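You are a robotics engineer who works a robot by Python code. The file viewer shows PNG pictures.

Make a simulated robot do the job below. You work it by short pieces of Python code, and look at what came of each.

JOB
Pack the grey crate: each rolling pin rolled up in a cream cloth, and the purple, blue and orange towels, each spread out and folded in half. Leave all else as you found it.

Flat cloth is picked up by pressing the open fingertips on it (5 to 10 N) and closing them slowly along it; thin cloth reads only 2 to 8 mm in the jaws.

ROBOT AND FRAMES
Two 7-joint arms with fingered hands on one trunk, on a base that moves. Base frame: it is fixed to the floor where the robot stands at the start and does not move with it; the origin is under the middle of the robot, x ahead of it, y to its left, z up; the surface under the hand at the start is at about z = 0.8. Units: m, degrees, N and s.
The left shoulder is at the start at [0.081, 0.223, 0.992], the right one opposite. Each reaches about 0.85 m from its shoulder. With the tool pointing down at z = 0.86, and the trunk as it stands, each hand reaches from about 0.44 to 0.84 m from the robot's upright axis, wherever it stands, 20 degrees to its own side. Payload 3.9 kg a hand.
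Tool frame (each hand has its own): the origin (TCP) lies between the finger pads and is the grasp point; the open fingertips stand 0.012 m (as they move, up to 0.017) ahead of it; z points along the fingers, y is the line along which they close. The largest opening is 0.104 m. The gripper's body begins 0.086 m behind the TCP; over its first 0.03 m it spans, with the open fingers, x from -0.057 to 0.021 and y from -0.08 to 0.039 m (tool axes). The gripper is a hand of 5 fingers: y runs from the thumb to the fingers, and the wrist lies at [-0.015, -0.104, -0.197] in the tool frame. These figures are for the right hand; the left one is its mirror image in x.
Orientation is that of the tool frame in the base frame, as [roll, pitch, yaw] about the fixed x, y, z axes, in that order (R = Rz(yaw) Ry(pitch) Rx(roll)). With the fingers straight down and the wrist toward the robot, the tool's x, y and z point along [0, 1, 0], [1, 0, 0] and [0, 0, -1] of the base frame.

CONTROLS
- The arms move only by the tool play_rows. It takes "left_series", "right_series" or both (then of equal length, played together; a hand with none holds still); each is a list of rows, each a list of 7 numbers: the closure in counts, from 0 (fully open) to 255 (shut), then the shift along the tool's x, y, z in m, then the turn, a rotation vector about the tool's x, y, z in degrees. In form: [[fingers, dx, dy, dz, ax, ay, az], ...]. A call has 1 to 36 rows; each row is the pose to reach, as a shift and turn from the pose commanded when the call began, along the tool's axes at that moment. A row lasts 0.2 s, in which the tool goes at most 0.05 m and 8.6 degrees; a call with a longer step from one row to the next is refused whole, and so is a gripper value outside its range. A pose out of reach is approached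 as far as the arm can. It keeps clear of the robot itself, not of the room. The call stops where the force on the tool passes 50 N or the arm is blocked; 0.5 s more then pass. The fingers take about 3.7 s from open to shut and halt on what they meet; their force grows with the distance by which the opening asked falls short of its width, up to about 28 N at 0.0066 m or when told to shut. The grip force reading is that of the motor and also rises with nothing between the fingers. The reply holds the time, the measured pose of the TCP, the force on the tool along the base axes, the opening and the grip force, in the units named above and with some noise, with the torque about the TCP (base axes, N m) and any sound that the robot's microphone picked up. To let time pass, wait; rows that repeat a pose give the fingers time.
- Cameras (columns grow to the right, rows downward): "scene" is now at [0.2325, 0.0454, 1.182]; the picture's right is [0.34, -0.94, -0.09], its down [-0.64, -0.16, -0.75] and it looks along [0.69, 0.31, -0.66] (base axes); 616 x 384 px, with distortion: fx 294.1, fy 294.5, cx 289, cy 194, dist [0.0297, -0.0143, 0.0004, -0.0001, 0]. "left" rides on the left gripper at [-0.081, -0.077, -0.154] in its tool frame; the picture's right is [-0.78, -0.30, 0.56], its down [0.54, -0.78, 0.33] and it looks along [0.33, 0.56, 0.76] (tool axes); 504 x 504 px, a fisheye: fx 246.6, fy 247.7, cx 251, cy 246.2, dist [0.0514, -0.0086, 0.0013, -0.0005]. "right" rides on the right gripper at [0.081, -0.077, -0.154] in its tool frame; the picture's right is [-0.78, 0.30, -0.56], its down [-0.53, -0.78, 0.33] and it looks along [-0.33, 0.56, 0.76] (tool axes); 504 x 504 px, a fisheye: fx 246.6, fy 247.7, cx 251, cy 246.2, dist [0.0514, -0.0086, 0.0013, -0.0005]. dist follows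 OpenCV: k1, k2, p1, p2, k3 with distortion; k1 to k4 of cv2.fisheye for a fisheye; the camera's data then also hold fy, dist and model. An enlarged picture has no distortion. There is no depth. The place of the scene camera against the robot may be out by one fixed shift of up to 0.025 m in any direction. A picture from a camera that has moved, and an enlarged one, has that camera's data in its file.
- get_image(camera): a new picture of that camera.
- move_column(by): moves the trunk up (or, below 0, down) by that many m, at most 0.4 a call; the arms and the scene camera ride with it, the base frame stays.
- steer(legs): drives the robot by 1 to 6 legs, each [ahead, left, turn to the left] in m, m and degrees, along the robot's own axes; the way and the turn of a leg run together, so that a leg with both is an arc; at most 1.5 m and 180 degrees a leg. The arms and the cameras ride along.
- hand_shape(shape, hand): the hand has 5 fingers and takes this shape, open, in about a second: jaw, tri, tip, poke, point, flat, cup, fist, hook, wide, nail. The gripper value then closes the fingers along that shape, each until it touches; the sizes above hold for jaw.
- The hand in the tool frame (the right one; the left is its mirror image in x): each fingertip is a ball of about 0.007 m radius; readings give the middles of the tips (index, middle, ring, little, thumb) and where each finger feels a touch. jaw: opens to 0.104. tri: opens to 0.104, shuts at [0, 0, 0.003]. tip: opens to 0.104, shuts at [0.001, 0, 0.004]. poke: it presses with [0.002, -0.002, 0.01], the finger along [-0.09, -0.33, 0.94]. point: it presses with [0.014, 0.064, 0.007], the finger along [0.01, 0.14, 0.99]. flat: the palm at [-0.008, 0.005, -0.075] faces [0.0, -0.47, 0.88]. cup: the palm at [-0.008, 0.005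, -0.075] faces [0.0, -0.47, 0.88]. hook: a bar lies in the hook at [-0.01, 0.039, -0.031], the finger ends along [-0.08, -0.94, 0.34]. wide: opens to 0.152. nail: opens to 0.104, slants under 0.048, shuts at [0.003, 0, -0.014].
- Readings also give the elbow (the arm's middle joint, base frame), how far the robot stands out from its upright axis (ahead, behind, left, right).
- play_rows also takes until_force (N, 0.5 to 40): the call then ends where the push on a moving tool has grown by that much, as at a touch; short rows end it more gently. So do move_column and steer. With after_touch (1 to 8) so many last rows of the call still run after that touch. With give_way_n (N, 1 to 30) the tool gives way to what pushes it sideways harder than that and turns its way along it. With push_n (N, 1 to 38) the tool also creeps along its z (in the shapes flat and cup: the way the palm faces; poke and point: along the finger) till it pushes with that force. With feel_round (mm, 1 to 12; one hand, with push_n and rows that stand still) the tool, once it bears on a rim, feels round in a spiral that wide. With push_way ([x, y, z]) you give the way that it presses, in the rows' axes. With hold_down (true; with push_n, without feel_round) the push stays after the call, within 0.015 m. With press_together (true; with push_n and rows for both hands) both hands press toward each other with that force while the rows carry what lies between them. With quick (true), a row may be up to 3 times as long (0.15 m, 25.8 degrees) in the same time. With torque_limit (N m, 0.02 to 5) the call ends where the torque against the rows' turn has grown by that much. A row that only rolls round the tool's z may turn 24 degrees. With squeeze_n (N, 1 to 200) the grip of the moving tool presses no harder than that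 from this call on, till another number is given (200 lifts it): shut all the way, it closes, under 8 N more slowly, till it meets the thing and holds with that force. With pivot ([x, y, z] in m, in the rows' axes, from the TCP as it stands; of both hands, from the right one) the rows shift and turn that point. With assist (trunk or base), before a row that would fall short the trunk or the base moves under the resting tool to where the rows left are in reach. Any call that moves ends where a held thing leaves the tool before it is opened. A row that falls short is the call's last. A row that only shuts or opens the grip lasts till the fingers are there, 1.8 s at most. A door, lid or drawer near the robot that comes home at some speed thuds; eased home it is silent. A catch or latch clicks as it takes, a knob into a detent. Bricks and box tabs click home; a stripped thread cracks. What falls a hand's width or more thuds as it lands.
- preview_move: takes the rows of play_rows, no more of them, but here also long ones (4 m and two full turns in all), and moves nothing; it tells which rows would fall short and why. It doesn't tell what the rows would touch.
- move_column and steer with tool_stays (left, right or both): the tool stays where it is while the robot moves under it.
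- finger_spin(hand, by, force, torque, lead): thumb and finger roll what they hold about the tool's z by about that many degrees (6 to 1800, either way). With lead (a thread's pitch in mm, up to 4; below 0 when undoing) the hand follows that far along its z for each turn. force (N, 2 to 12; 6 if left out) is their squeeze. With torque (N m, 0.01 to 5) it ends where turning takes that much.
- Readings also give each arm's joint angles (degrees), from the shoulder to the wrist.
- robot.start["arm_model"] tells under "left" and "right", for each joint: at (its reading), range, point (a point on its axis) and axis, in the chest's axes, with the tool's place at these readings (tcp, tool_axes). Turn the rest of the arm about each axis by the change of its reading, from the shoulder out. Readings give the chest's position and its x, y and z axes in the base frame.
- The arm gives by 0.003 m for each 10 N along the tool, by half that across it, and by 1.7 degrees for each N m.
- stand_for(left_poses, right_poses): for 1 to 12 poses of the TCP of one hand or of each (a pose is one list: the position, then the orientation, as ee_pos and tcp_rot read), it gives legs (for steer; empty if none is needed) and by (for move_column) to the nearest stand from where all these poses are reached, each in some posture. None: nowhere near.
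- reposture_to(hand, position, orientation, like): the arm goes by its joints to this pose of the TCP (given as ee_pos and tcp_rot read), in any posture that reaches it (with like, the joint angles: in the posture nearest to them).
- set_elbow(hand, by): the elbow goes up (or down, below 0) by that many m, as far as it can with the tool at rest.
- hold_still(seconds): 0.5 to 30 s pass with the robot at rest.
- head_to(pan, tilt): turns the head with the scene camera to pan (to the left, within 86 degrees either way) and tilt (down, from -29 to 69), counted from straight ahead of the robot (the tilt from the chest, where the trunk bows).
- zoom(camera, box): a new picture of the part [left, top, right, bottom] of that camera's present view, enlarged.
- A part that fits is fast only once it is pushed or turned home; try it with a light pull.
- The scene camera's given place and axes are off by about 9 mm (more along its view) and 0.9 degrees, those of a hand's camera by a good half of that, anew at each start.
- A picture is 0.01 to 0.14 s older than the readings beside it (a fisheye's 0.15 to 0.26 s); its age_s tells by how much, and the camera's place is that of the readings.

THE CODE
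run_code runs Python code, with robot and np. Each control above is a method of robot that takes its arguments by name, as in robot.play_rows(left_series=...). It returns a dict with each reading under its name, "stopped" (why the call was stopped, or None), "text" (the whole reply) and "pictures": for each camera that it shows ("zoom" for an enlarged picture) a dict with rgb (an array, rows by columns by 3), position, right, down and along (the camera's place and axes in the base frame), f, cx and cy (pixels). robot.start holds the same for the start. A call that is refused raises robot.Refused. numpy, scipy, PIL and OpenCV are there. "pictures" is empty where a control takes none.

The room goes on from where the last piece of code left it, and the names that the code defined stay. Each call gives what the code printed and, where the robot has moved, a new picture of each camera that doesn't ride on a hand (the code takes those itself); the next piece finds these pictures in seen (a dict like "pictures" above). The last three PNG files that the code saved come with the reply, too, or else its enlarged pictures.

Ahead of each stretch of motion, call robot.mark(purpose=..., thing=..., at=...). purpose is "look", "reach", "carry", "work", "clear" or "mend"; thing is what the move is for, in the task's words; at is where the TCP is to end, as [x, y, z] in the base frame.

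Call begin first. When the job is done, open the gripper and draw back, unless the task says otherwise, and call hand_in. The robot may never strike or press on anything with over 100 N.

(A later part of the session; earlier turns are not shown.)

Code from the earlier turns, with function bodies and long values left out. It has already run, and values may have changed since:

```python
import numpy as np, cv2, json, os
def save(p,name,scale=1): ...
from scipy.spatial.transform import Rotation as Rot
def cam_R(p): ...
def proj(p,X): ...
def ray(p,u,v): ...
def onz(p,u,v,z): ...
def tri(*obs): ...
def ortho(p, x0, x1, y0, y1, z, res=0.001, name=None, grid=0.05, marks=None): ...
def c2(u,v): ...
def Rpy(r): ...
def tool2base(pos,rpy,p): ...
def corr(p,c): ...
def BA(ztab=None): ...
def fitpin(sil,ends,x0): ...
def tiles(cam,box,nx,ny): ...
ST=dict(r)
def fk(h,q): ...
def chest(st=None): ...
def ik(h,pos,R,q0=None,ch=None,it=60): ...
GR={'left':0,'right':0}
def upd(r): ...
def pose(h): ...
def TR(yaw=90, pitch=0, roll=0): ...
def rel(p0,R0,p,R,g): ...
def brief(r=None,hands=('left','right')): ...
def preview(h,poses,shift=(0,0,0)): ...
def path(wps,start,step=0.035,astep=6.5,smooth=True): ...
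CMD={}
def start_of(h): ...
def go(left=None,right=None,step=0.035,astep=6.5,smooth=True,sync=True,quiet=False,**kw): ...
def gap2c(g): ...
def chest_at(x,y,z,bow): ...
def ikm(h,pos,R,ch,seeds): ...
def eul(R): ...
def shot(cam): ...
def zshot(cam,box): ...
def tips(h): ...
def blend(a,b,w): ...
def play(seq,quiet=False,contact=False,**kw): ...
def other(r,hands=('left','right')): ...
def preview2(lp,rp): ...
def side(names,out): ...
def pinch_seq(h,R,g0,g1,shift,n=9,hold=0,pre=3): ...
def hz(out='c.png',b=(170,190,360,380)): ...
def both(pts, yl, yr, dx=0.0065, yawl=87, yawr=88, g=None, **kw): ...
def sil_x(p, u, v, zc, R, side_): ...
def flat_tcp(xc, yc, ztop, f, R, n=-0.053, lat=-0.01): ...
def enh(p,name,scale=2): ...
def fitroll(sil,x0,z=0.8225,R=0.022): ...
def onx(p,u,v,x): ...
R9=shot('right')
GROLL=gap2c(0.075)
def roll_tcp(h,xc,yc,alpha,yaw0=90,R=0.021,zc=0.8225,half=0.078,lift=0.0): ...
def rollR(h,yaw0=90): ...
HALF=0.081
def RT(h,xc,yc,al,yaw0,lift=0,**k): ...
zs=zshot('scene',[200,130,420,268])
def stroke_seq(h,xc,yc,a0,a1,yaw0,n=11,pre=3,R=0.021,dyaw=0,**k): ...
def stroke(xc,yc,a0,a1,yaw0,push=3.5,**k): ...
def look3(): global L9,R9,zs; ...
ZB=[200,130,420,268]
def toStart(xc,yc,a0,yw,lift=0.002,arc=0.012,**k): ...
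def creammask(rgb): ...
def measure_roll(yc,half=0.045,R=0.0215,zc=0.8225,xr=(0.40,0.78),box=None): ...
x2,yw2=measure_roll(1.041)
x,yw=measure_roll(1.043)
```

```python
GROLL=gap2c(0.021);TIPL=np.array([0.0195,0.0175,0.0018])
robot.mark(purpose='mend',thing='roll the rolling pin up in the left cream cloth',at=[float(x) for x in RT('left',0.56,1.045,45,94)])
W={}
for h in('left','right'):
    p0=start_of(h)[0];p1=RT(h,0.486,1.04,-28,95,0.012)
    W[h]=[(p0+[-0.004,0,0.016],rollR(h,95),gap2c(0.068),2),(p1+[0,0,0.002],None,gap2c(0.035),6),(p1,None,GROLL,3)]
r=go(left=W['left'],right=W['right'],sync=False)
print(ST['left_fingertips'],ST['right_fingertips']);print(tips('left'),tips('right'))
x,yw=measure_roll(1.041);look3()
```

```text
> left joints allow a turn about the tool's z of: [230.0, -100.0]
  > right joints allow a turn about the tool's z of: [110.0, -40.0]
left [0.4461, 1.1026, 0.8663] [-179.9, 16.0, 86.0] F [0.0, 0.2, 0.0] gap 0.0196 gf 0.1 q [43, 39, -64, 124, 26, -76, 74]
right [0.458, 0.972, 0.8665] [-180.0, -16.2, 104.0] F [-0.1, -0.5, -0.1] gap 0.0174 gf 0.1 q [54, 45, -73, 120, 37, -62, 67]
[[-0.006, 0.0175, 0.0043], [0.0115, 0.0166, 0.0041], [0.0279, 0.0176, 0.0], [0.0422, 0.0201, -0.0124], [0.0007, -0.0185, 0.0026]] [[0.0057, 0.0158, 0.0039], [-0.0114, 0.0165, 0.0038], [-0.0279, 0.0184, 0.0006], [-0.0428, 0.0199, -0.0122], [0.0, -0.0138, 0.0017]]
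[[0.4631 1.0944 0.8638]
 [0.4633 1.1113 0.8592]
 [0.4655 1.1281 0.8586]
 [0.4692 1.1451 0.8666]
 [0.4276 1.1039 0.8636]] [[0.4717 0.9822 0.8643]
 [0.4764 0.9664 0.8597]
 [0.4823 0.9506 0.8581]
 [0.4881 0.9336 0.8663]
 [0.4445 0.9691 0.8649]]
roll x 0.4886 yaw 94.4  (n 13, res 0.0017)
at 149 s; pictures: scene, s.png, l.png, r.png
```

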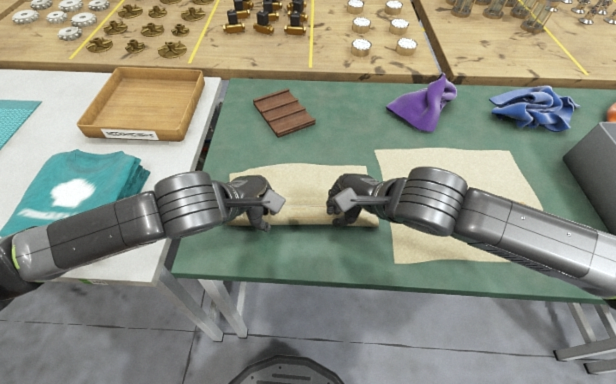

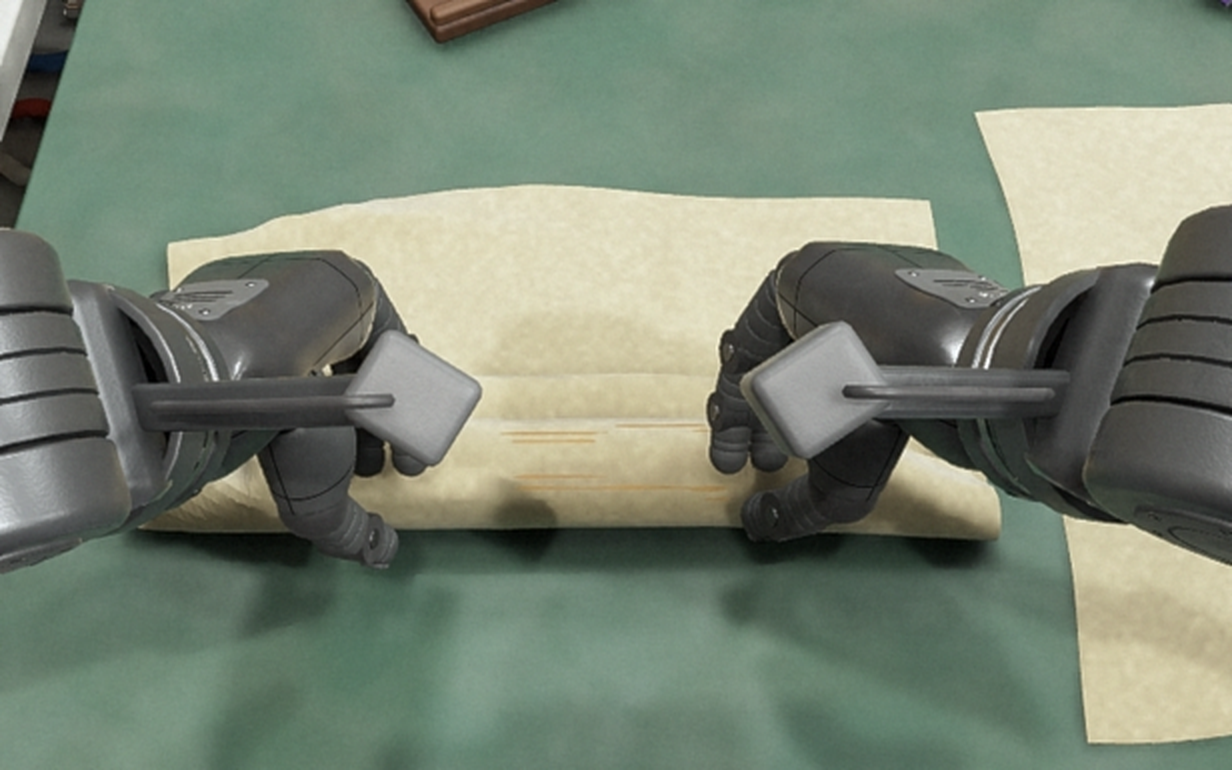

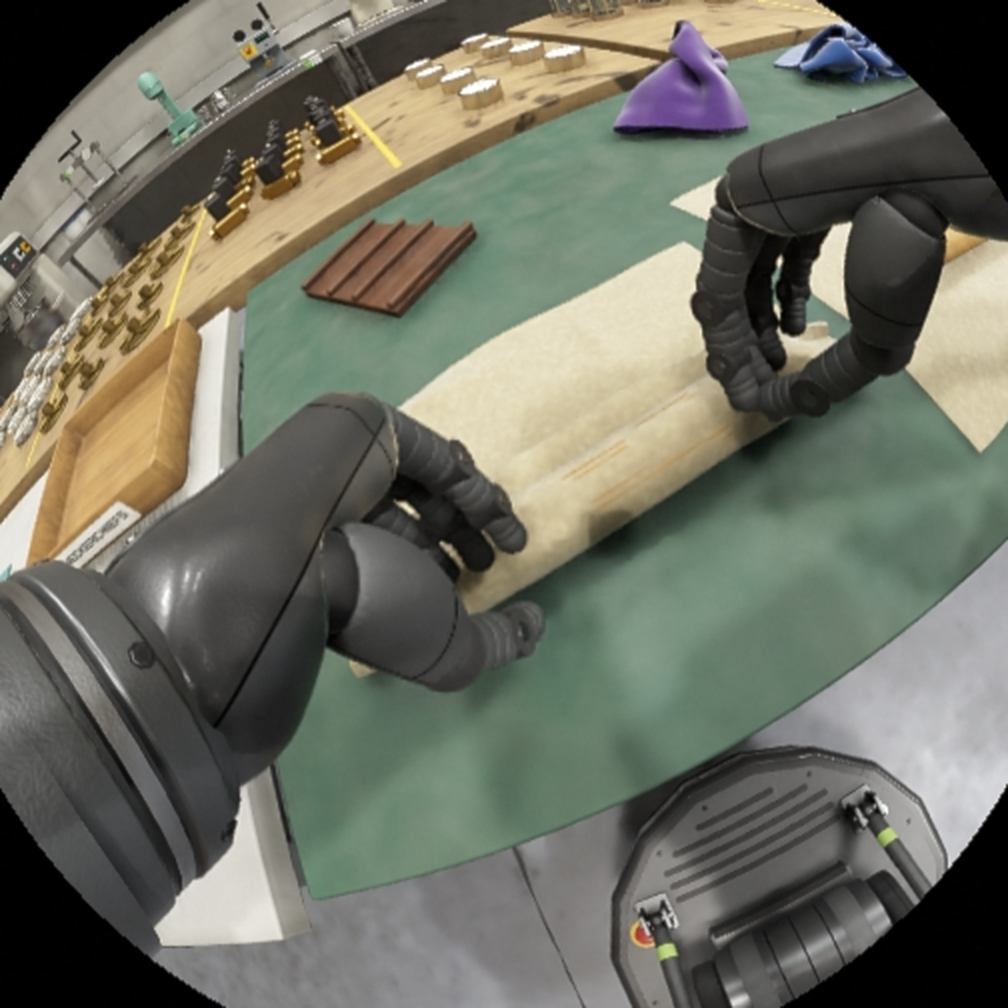

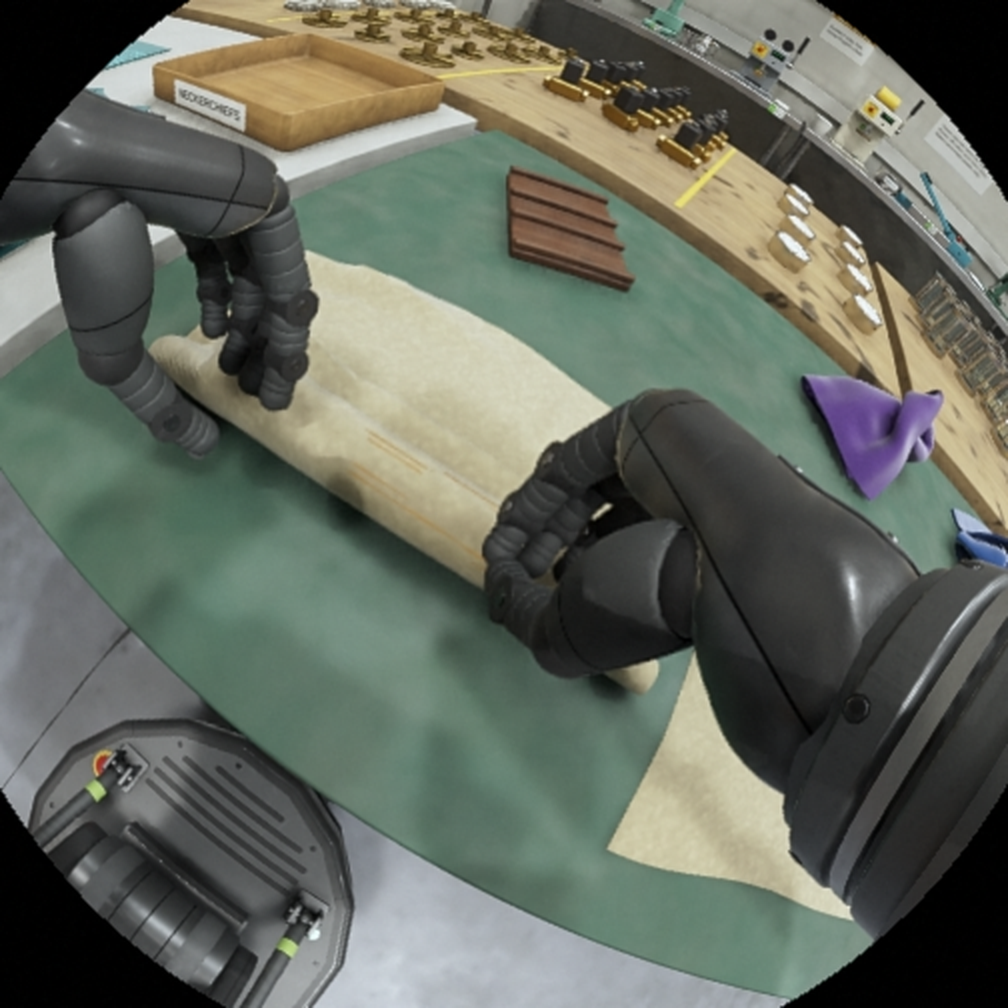

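```python
def walk_path(h,Rm,yaw0,a0=-28,a1=25,R=0.021,zc=0.8225,N=200):
    a=np.radians(yaw0);fw=np.array([np.sin(a),-np.cos(a),0])
    T=np.array(ST[h+'_fingertips'])@Rm.T;idx=[0,1,2,4];rad=np.array([0.007,0.007,0.007,0.0085])+R
    o=T[idx]@fw;hh=T[idx,2]
    q0=rad[1]*np.sin(np.radians(a0))-0.5*(o[1]+o[2]);q1=rad[3]*np.sin(np.radians(a1))-o[3]
    qs=np.linspace(q0,q1,N);S=np.clip((qs[:,None]+o)/rad,-0.999,0.999);Z=zc+rad*np.sqrt(1-S**2)-hh
    act=Z.argmax(1);z=Z.max(1);al=np.arcsin(S)
    d=np.concatenate([[0],np.cumsum(rad[act[1:]]*(al[np.arange(1,N),act[1:]]-al[np.arange(N-1),act[1:]]))])
    return qs,d,z,act,al
def walk_tcp(h,xc,yc,yaw0,q,d,z):
    a=np.radians(yaw0);fw=np.array([np.sin(a),-np.cos(a),0]);ax=np.array([np.cos(a),np.sin(a),0]);s=1 if h=='left' else -1
    return np.array([xc,yc,0])+(q+d)*fw+s*(HALF-0.012)*ax+[0,0,z]
def wR(h,yaw0): return TR(yaw0-7,2,-13) if h=='left' else TR(yaw0+7,2,13)
def walk(xc,yc,yaw0,dist=None,a0=-28,a1=25,push=4,n=None,R=0.021,zc=0.8225,pre=3,hold=True):
    P={h:walk_path(h,wR(h,yaw0),yaw0,a0,a1,R,zc) for h in('left','right')}
    D=min(P[h][1][-1] for h in P) if dist is None else dist
    n=n or int(np.ceil(D/0.0035));seq={}
    for h,(qs,d,z,act,al) in P.items():
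        p0,R0,g=start_of(h);base=walk_tcp(h,xc,yc,yaw0,qs[0],0,z[0]);s=[(p0,wR(h,yaw0),g)]*pre
        for di in np.linspace(0,D,n+1)[1:]:
            s.append((p0+walk_tcp(h,xc,yc,yaw0,np.interp(di,d,qs),di,np.interp(di,d,z))-base,wR(h,yaw0),g))
        seq[h]=s
    r=play(seq,push_n=push,hold_down=hold);print('rolled',round(D,4),'expected x',round(xc+D,4));return D
def walk_start(h,xc,yc,yaw0,lift=0.002,a0=-28,R=0.021,zc=0.8225):
    qs,d,z,act,al=walk_path(h,wR(h,yaw0),yaw0,a0,25,R,zc);return walk_tcp(h,xc,yc,yaw0,qs[0],0,z[0]+lift)
r=go(left=[(walk_start('left',0.4886,1.04,94.5),wR('left',94.5),GROLL,3)],right=[(walk_start('right',0.4886,1.04,94.5),wR('right',94.5),GROLL,3)])
print(ST['left_fingertips'],ST['right_fingertips'])
for h in('left','right'):
    qs,d,z,act,al=walk_path(h,wR(h,94.5),94.5);k=np.argmax(act==3);print(h,'handover d',d[k].round(4),np.degrees(al[k]).round(),'total',d[-1].round(4))
D=walk(0.4886,1.04,94.5,a1=22)
x,yw=measure_roll(1.045);print(tips('left'),tips('right'));look3()
```

```text
> left joints allow a turn about the tool's z of: [240.0, -90.0]
  > right joints allow a turn about the tool's z of: [110.0, -40.0]
left [0.4508, 1.1061, 0.8552] [178.1, 13.3, 87.2] F [0.2, -0.1, 0.0] gap 0.0196 gf 0.1 q [42, 38, -66, 123, 20, -77, 76]
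right [0.461, 0.9682, 0.8568] [178.1, -13.0, 101.9] F [0.0, -0.4, 0.1] gap 0.0202 gf 0.1 q [52, 44, -74, 120, 30, -65, 70]
[[-0.006, 0.0175, 0.0043], [0.0115, 0.0166, 0.0041], [0.0279, 0.0176, 0.0], [0.0422, 0.0201, -0.0124], [0.0007, -0.0185, 0.0026]] [[0.0064, 0.0178, 0.0045], [-0.0111, 0.0178, 0.0037], [-0.0279, 0.0184, 0.0006], [-0.0428, 0.0199, -0.0122], [0.0002, -0.018, 0.0035]]
left handover d 0.0356 [ 38.  42.  51. -36.] total 0.0671
right handover d 0.0349 [ 35.  41.  48. -39.] total 0.068
  > left_still pressing with: 4
  > right_still pressing with: 4
  > left joints allow a turn about the tool's z of: [140.0, -140.0]
  > right joints allow a turn about the tool's z of: [130.0, -110.0]
left [0.5788, 1.1122, 0.8473] [177.6, 13.0, 86.8] F [-1.6, -0.4, 7.0] gap 0.019 gf 1.1 q [51, 31, -62, 96, 30, -64, 62]
right [0.5877, 0.9815, 0.8452] [178.1, -13.1, 102.0] F [-0.8, -0.6, 2.9] gap 0.021 gf 0.0 q [59, 31, -72, 91, 41, -55, 54]
   off left [ 0.001  -0.0039 -0.0076]
   off right [-0.0002  0.0032 -0.0115]
rolled 0.0655 expected x 0.5541
roll x 0.5793 yaw 100.1  (n 13, res 0.0018)
[[0.5939 1.105  0.8451]
 [0.5956 1.1216 0.8413]
 [0.5913 1.1376 0.8412]
 [0.5928 1.1567 0.8509]
 [0.561  1.1119 0.8441]] [[0.6038 0.9922 0.8428]
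 [0.6073 0.9753 0.8397]
 [0.6114 0.9587 0.8389]
 [0.616  0.9419 0.848 ]
 [0.5687 0.9781 0.8421]]
at 155 s; pictures: scene, s.png, l.png, r.png
```

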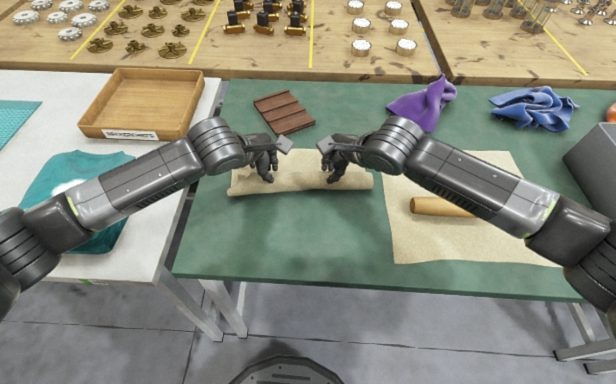

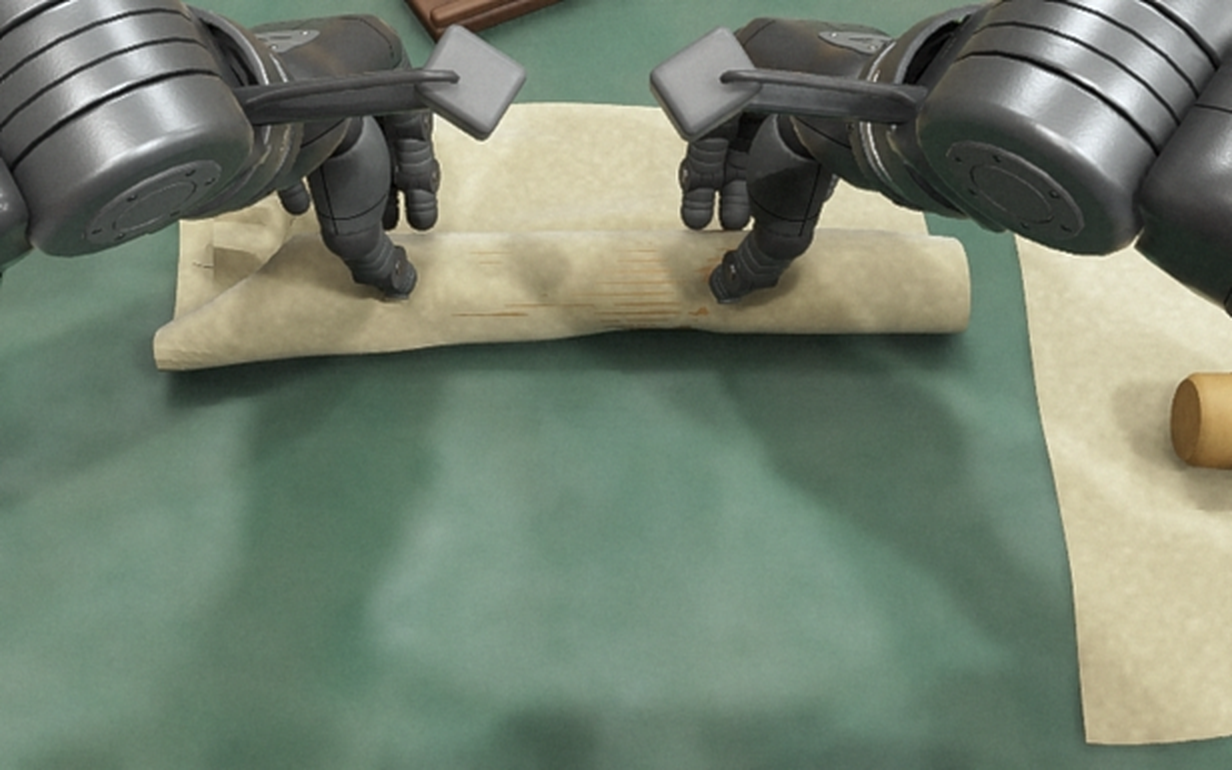

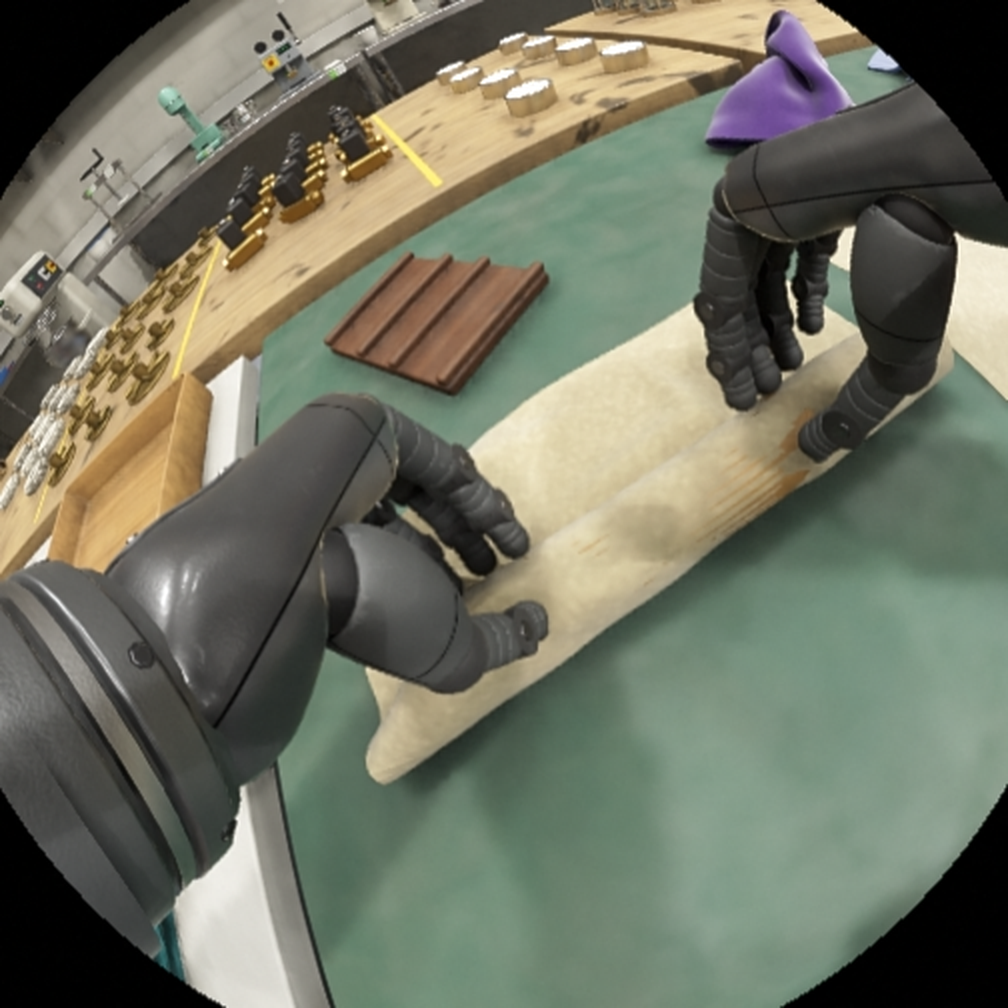

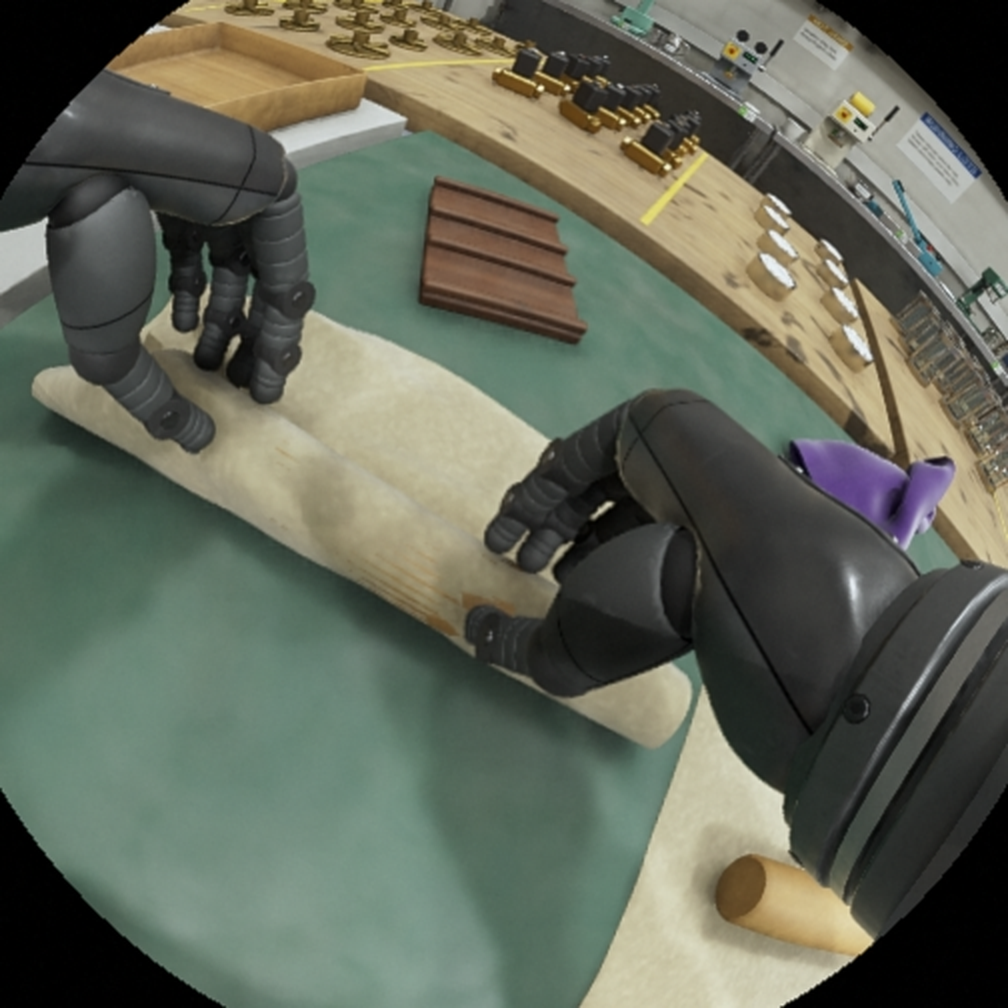

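```python
robot.mark(purpose='mend',thing='draw the left roll back from the rack',at=[0.49,1.11,0.847])
CMD.clear();pl,Rl=pose('left');pr,Rr=pose('right')
r=go(left=[(pl+[-0.085,-0.003,0],Rl,None,9)],right=[(pr+[-0.092,-0.003,0],Rr,None,9)],push_n=3,smooth=False)
pl,Rl=pose('left');pr,Rr=pose('right')
robot.mark(purpose='clear',thing='left roll',at=[0.56,1.25,0.90])
r=go(left=[(pl+[-0.003,0,0.006],Rl,None,3),(pl+[-0.008,0.005,0.03],Rl,None,2),((0.56,1.25,0.90),TR(72,0,0),None,5)],right=[(pr+[-0.003,0,0.006],Rr,None,3),(pr+[-0.008,-0.003,0.03],Rr,None,2),((0.45,0.98,0.89),TR(95,10,4),None,5)],sync=False)
r=other(robot.hand_shape(shape='flat',hand='right'),[]);GR['right']=0
look3()
```

```text
> left_touch: [-, [0.0153, 0.0109, 0.0116], -, -, -]
  > left joints allow a turn about the tool's z of: [220.0, -110.0]
  > right joints allow a turn about the tool's z of: [120.0, -40.0]
left [0.4941, 1.1108, 0.8485] [177.5, 12.8, 86.8] F [0.9, 0.2, 3.6] gap 0.0109 gf 0.8 q [43, 36, -62, 115, 23, -73, 70]
right [0.4967, 0.9791, 0.8454] [177.8, -13.0, 102.1] F [1.3, -0.8, 3.4] gap 0.0199 gf 0.1 q [51, 39, -71, 112, 31, -62, 65]
   off left [0.0003 0.0016 0.0012]
  > left joints allow a turn about the tool's z of: [180.0, -150.0]
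  > right joints allow a turn about the tool's z of: [30.0, -260.0]
left [0.5596, 1.2509, 0.8972] [-179.9, 0.1, 71.9] F [0.1, -0.1, -0.1] gap 0.0199 gf 0.0 q [56, 50, -60, 104, 50, -64, 32]
right [0.4495, 0.9802, 0.8881] [170.2, -3.7, 95.3] F [0.3, -0.3, 0.3] gap 0.0213 gf 0.0 q [52, 35, -75, 128, 13, -88, 77]
   off left [-0.0004  0.0009 -0.0028]
at 161 s; pictures: scene, s.png, l.png, r.png
```

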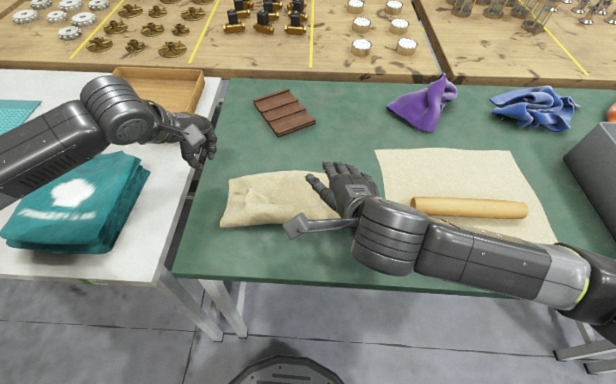

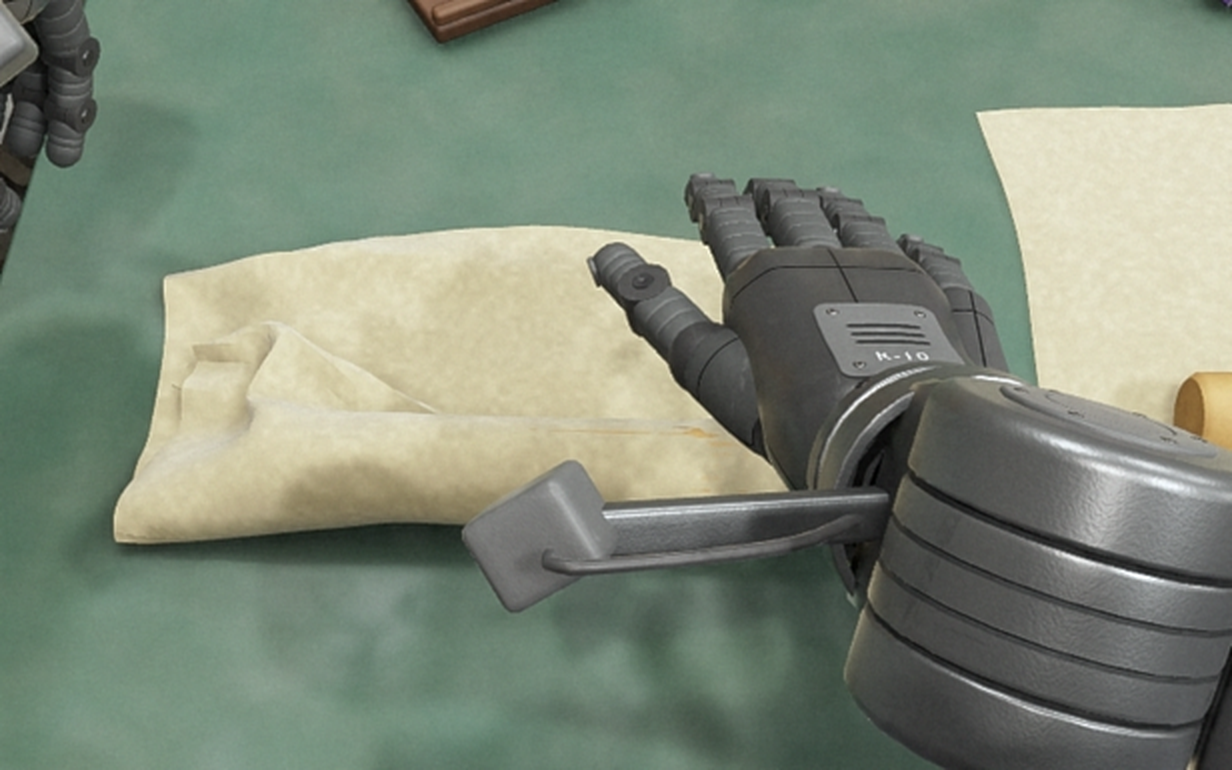

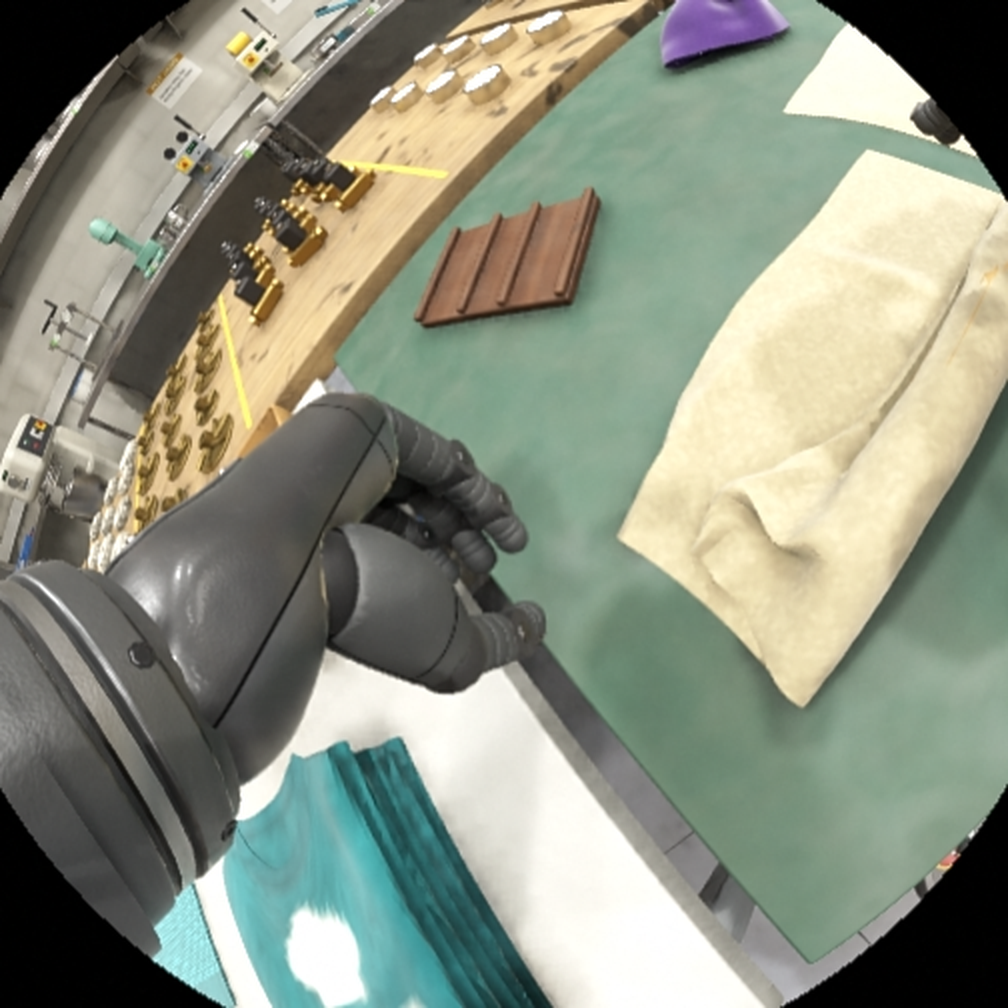

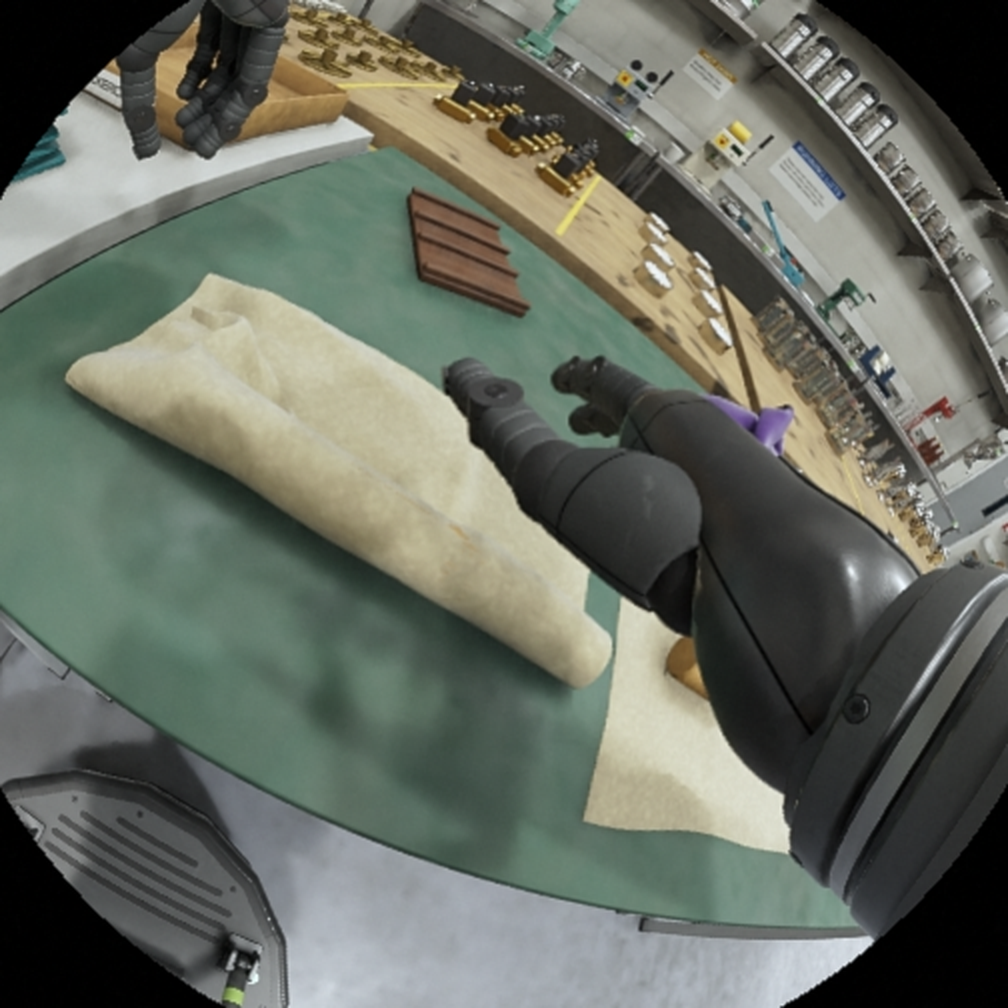

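```python
print(fitroll([(R9,[(260,495),(360,559),(470,622),(330,452),(480,541)]),(zs,[(400,523),(500,416),(650,421)])],[0.485,1.043,92],R=0.0215))
UU=np.array([0,0.788,0.616]);MM=np.array([0,-0.616,0.788])
def flat_pose(xc,yc,yaw0,sig,u,lift=0,R=0.0215,zc=0.8225,lat=-0.007,h='right'):
    Rm=TR(yaw0,38-sig);a=np.radians(yaw0);fw=np.array([np.sin(a),-np.cos(a),0])
    nrm=np.sin(np.radians(sig))*fw+np.cos(np.radians(sig))*np.array([0,0,1.])
    cpt=np.array([xc,yc,zc])+(R+lift)*nrm
    return cpt-Rm@(np.array([lat if h=='right' else -lat,0,0])+u*UU-0.061*MM),Rm
for xc,u in((0.487,0.055),(0.572,-0.03)):
    p,Rm=flat_pose(xc,1.05,92,20,u);print(p.round(4),(p+np.array(ST['right_fingertips'])@Rm.T).round(3).tolist(),'wrist',(p+Rm@np.array([-0.015,-0.104,-0.197])).round(3))
print(preview('right',[flat_pose(0.487,1.05,92,20,0.055),flat_pose(0.572,1.05,92,20,-0.03)]))
```

```text
x 0.4866 at y 1.043 yaw 92.3 [-0.0022 -0.0016 -0.0017 -0.0043 -0.0016 -0.001  -0.0004 -0.0008]
[0.48655129 1.61077631]
[0.4216 1.0547 0.8042] [[0.505, 1.071, 0.856], [0.514, 1.047, 0.848], [0.507, 1.025, 0.853], [0.48, 1.001, 0.855], [0.457, 1.101, 0.865]] wrist [0.262 1.034 0.959]
[0.5864 1.0575 0.7751] [[0.67, 1.073, 0.827], [0.678, 1.05, 0.818], [0.671, 1.028, 0.824], [0.644, 1.004, 0.825], [0.622, 1.104, 0.836]] wrist [0.427 1.037 0.93 ]
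every row is in reach
right fingertips at the last pose, as now bent (base frame): [[0.669, 1.073, 0.827], [0.678, 1.05, 0.819], [0.671, 1.028, 0.824], [0.645, 1.005, 0.826], [0.621, 1.104, 0.836]]
at 161 s; pictures: scene
```

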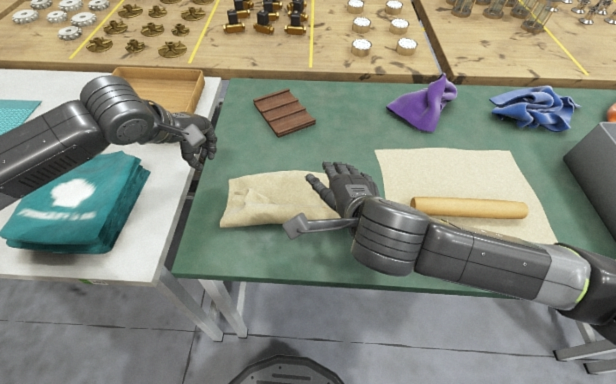

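```python
print(ST['right_fingertips'],ST['right_finger_gap'],ST['right_shape'])
g=robot.get_image(camera='right');print(g.get('right_fingertips'));print(list(g.keys()))
T=np.array(ST['right_fingertips']);print((T@UU).round(4),(T@MM).round(4))
```

```text
[[0.0129, 0.0954, -0.0231], [-0.0112, 0.1006, -0.0129], [-0.0327, 0.0948, -0.0201], [-0.0553, 0.0689, -0.0306], [0.0448, 0.0538, -0.0461]] 0.096 flat
None
['stopped', 'text', 'taken', 'pictures']
[0.0609 0.0713 0.0623 0.0354 0.014 ] [-0.077  -0.0721 -0.0742 -0.0666 -0.0695]
at 161 s; pictures: none, as the robot has not moved
```

```python
robot.mark(purpose='work',thing='roll the rolling pin up in the left cream cloth',at=[0.586,1.057,0.775])
p,Rm=flat_pose(0.4866,1.05,92,20,0.054,lift=0.002)
r=go(right=[(p+[0,-0.01,0.035],Rm,None,4),(p,Rm,None,3)])
print(ST['right_fingertips'])
def flat_stroke(s,sig,yaw0,n=None,pre=3,push=4,h='right',hold=True):
    a=np.radians(yaw0);fw=np.array([np.sin(a),-np.cos(a),0]);sg=np.radians(sig)
    p0,R0,g=start_of(h);n=n or int(np.ceil(s/0.004))
    d=s*((1+np.cos(sg))*fw-np.sin(sg)*np.array([0,0,1.]))
    return play({h:[(p0,R0,g)]*pre+[(p0+d*(i+1)/n,R0,g) for i in range(n)]},push_n=push,hold_down=hold)
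r=flat_stroke(0.04,20,92)
print(tips('right'));look3()
```

```text
> right joints allow a turn about the tool's z of: [60.0, -110.0]
right [0.4228, 1.0539, 0.8052] [161.9, 0.1, 92.1] F [0.5, 0.1, 0.6] gap 0.0 gf 0.1 q [43, 19, -89, 115, -14, -93, 87]
[[0.0119, 0.0958, -0.0237], [-0.0113, 0.1055, -0.0191], [-0.0319, 0.0939, -0.0201], [-0.0554, 0.0747, -0.0366], [0.0409, 0.0558, -0.0471]]
  > right_still pressing with: 4
  > right_touch: [-, -, -, -, [0.0302, 0.0234, -0.0562]]
  > right joints allow a turn about the tool's z of: [80.0, -100.0]
right [0.4986, 1.0577, 0.7801] [161.7, -0.2, 92.1] F [0.6, -0.8, 5.3] gap 0.0 gf 0.1 q [45, 17, -85, 100, -10, -80, 85]
   off right [-0.0017  0.0009 -0.0116]
[[0.5816 1.0725 0.8327]
 [0.5931 1.0497 0.8313]
 [0.5826 1.0287 0.8286]
 [0.56   1.0043 0.8381]
 [0.5359 1.0984 0.8438]]
at 167 s; pictures: scene, s.png, l.png, r.png
```

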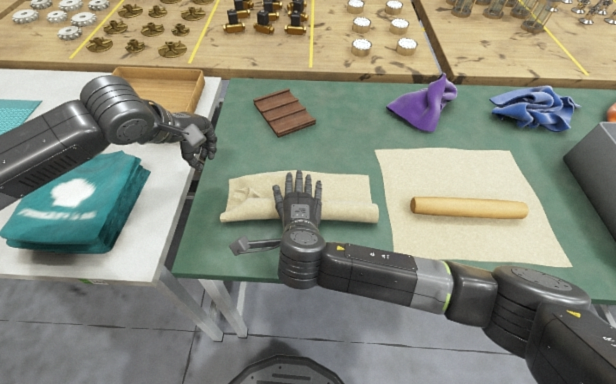

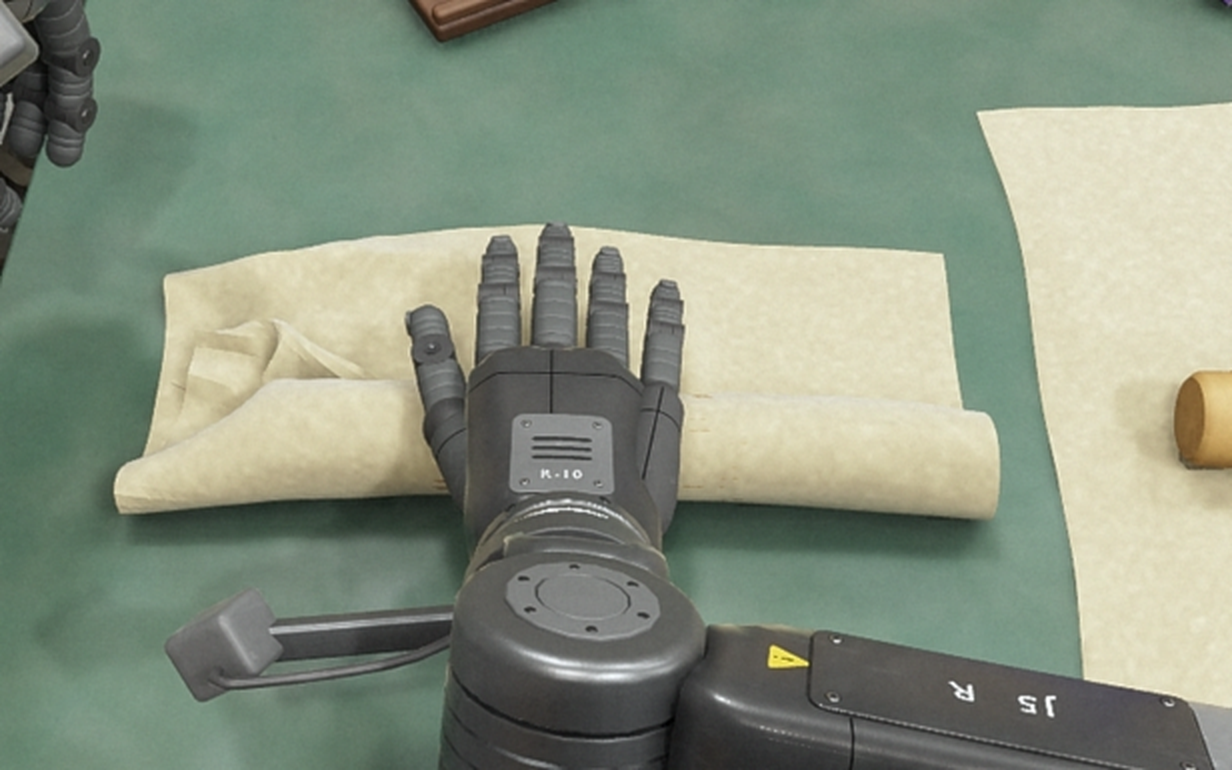

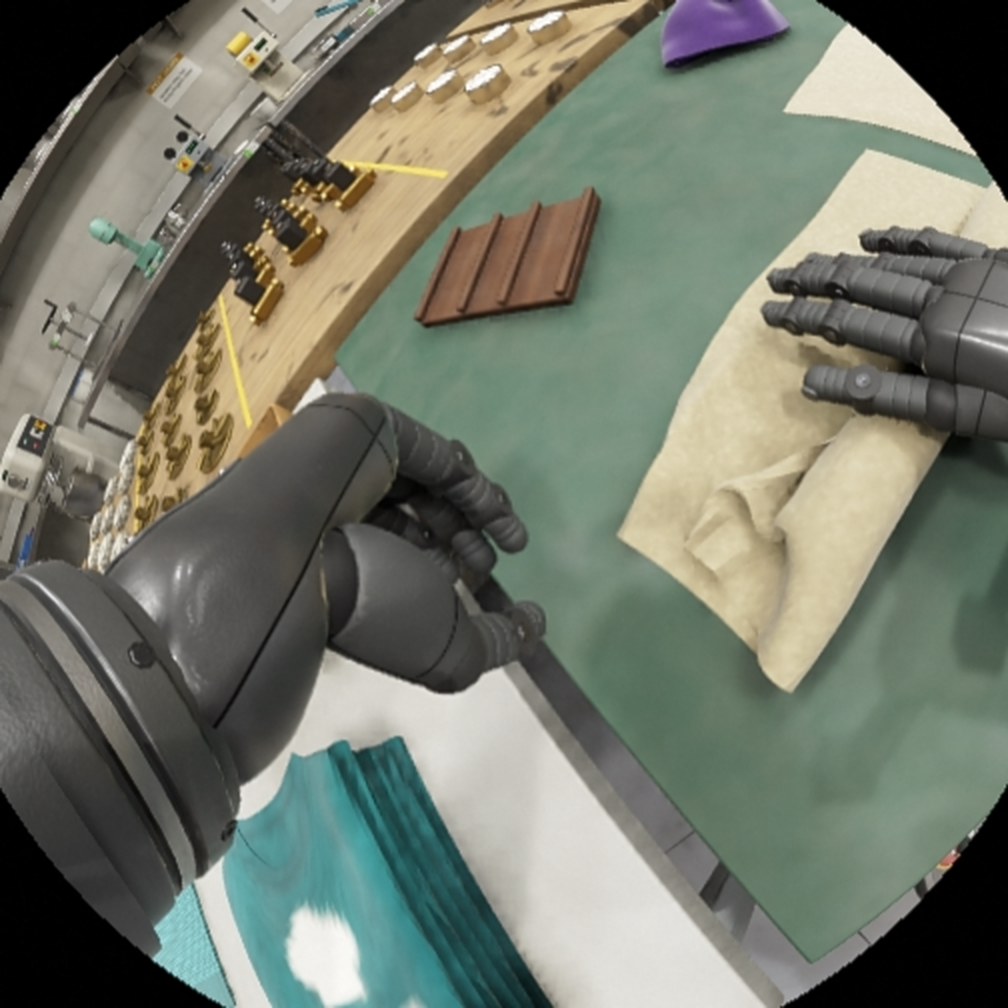

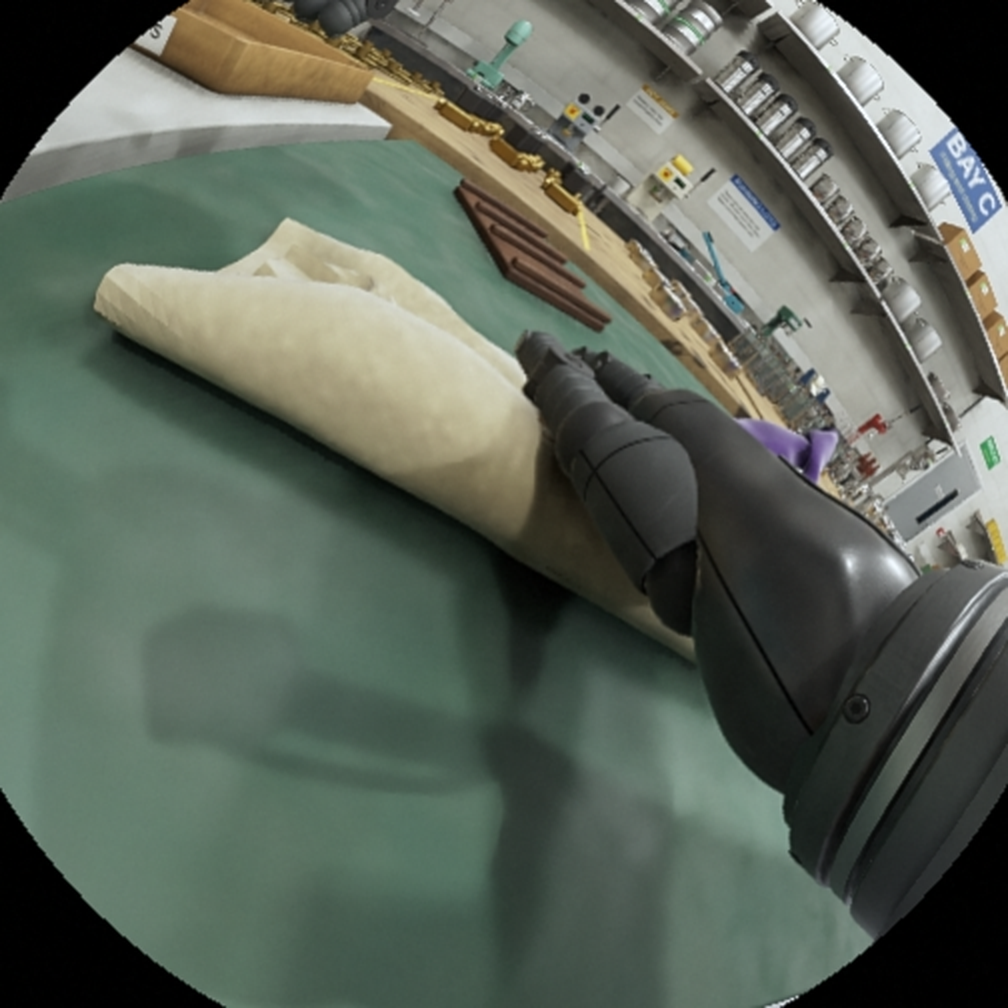

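```python
robot.mark(purpose='mend',thing='left roll, to turn it by the fingertips',at=[0.49,0.97,0.845])
CMD.clear();pr,Rr=pose('right')
r=go(right=[(pr+[0,0,0.012],Rr,None,2),(pr+[-0.01,-0.02,0.06],Rr,None,2),((0.48,0.97,0.885),TR(97,24,8),None,4)],quiet=True)
r=other(robot.hand_shape(shape='jaw',hand='right'),[]);GR['right']=0
def axis_of(yaw0):
    a=np.radians(yaw0);return np.array([np.cos(a),np.sin(a),0]),np.array([np.sin(a),-np.cos(a),0])
FT={'left':np.array([[-0.006,0.0175,0.0043],[0.0115,0.0166,0.0041],[0.0279,0.0176,0.0],[0.0422,0.0201,-0.0124],[0.0007,-0.0185,0.0026]])}
FT['right']=FT['left']*[-1,1,1]
def vR0(h,yaw0): return TR(yaw0-6,0,-9) if h=='left' else TR(yaw0+6,0,9)
def v_pose(h,xc,yc,yaw0,phi,R=0.0215,zc=0.8225,half=0.072,lift=0):
    """hand seated on the roll with thumb and fingers, turned by phi (pitch) about the roll's axis"""
    ax,fw=axis_of(yaw0);R0=vR0(h,yaw0);T=FT[h]@R0.T
    f=np.array([T[1]@fw,T[1,2]]);t=np.array([T[4]@fw,T[4,2]]);rf=R+0.007;rt=R+0.0085
    d=np.linalg.norm(f-t);a=(rt**2-rf**2+d*d)/(2*d);hh=np.sqrt(rt**2-a*a);e=(f-t)/d;cc=t+a*e+hh*np.array([e[1],-e[0]])
    Q=Rot.from_rotvec(-np.radians(phi)*ax).as_matrix()
    off=-(cc[0]*fw+cc[1]*np.array([0,0,1.]))
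    p=np.array([xc,yc,zc+lift])+(1 if h=='left' else -1)*half*ax+Q@off
    al_t=np.degrees(np.arctan2(*(t-cc)))-phi;al_f=np.degrees(np.arctan2(*(f-cc)))-phi
    return p,Q@R0,al_t,al_f
for phi in(32,0,-32):
    for h in('left','right'):
        p,Rm,at,af=v_pose(h,0.5,1.043,92,phi);s=1 if h=='left' else -1
        print(h,phi,p.round(3),round(at),round(af),'cam',(p+Rm@np.array([-0.1*s,-0.077,-0.16])).round(3),'wrist',(p+Rm@np.array([0.015*s,-0.104,-0.197])).round(3))
print(preview2([v_pose('left',x,1.043,92,ph)[:2] for x,ph in((0.5,32),(0.52,-32),(0.64,-32))],[v_pose('right',x,1.043,92,ph)[:2] for x,ph in((0.5,32),(0.52,-32),(0.64,-32))]).split('\nleft fing')[0])
look3()
```

```text
left 32 [0.484 1.114 0.846] -67 9 cam [0.323 1.044 0.949] wrist [0.297 1.164 0.957]
right 32 [0.489 0.971 0.846] -67 9 cam [0.323 1.03  0.949] wrist [0.306 0.908 0.957]
left 0 [0.499 1.115 0.85 ] -35 41 cam [0.417 1.047 1.023] wrist [0.398 1.168 1.042]
right 0 [0.504 0.971 0.85 ] -35 41 cam [0.417 1.033 1.023] wrist [0.407 0.911 1.042]
left -32 [0.513 1.115 0.845] -3 73 cam [0.536 1.051 1.037] wrist [0.529 1.172 1.06 ]
right -32 [0.518 0.972 0.845] -3 73 cam [0.536 1.038 1.037] wrist [0.538 0.916 1.06 ]
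right hand would fall short: row 3 (row 3: the arm is stretched; short by 0.011 m and 0.0 degrees; the last pose is in reach with the trunk moved by -0.15 m; with assist the robot looks for a place from which the rows are in reach)
at 171 s; pictures: scene, s.png, l.png, r.png
```

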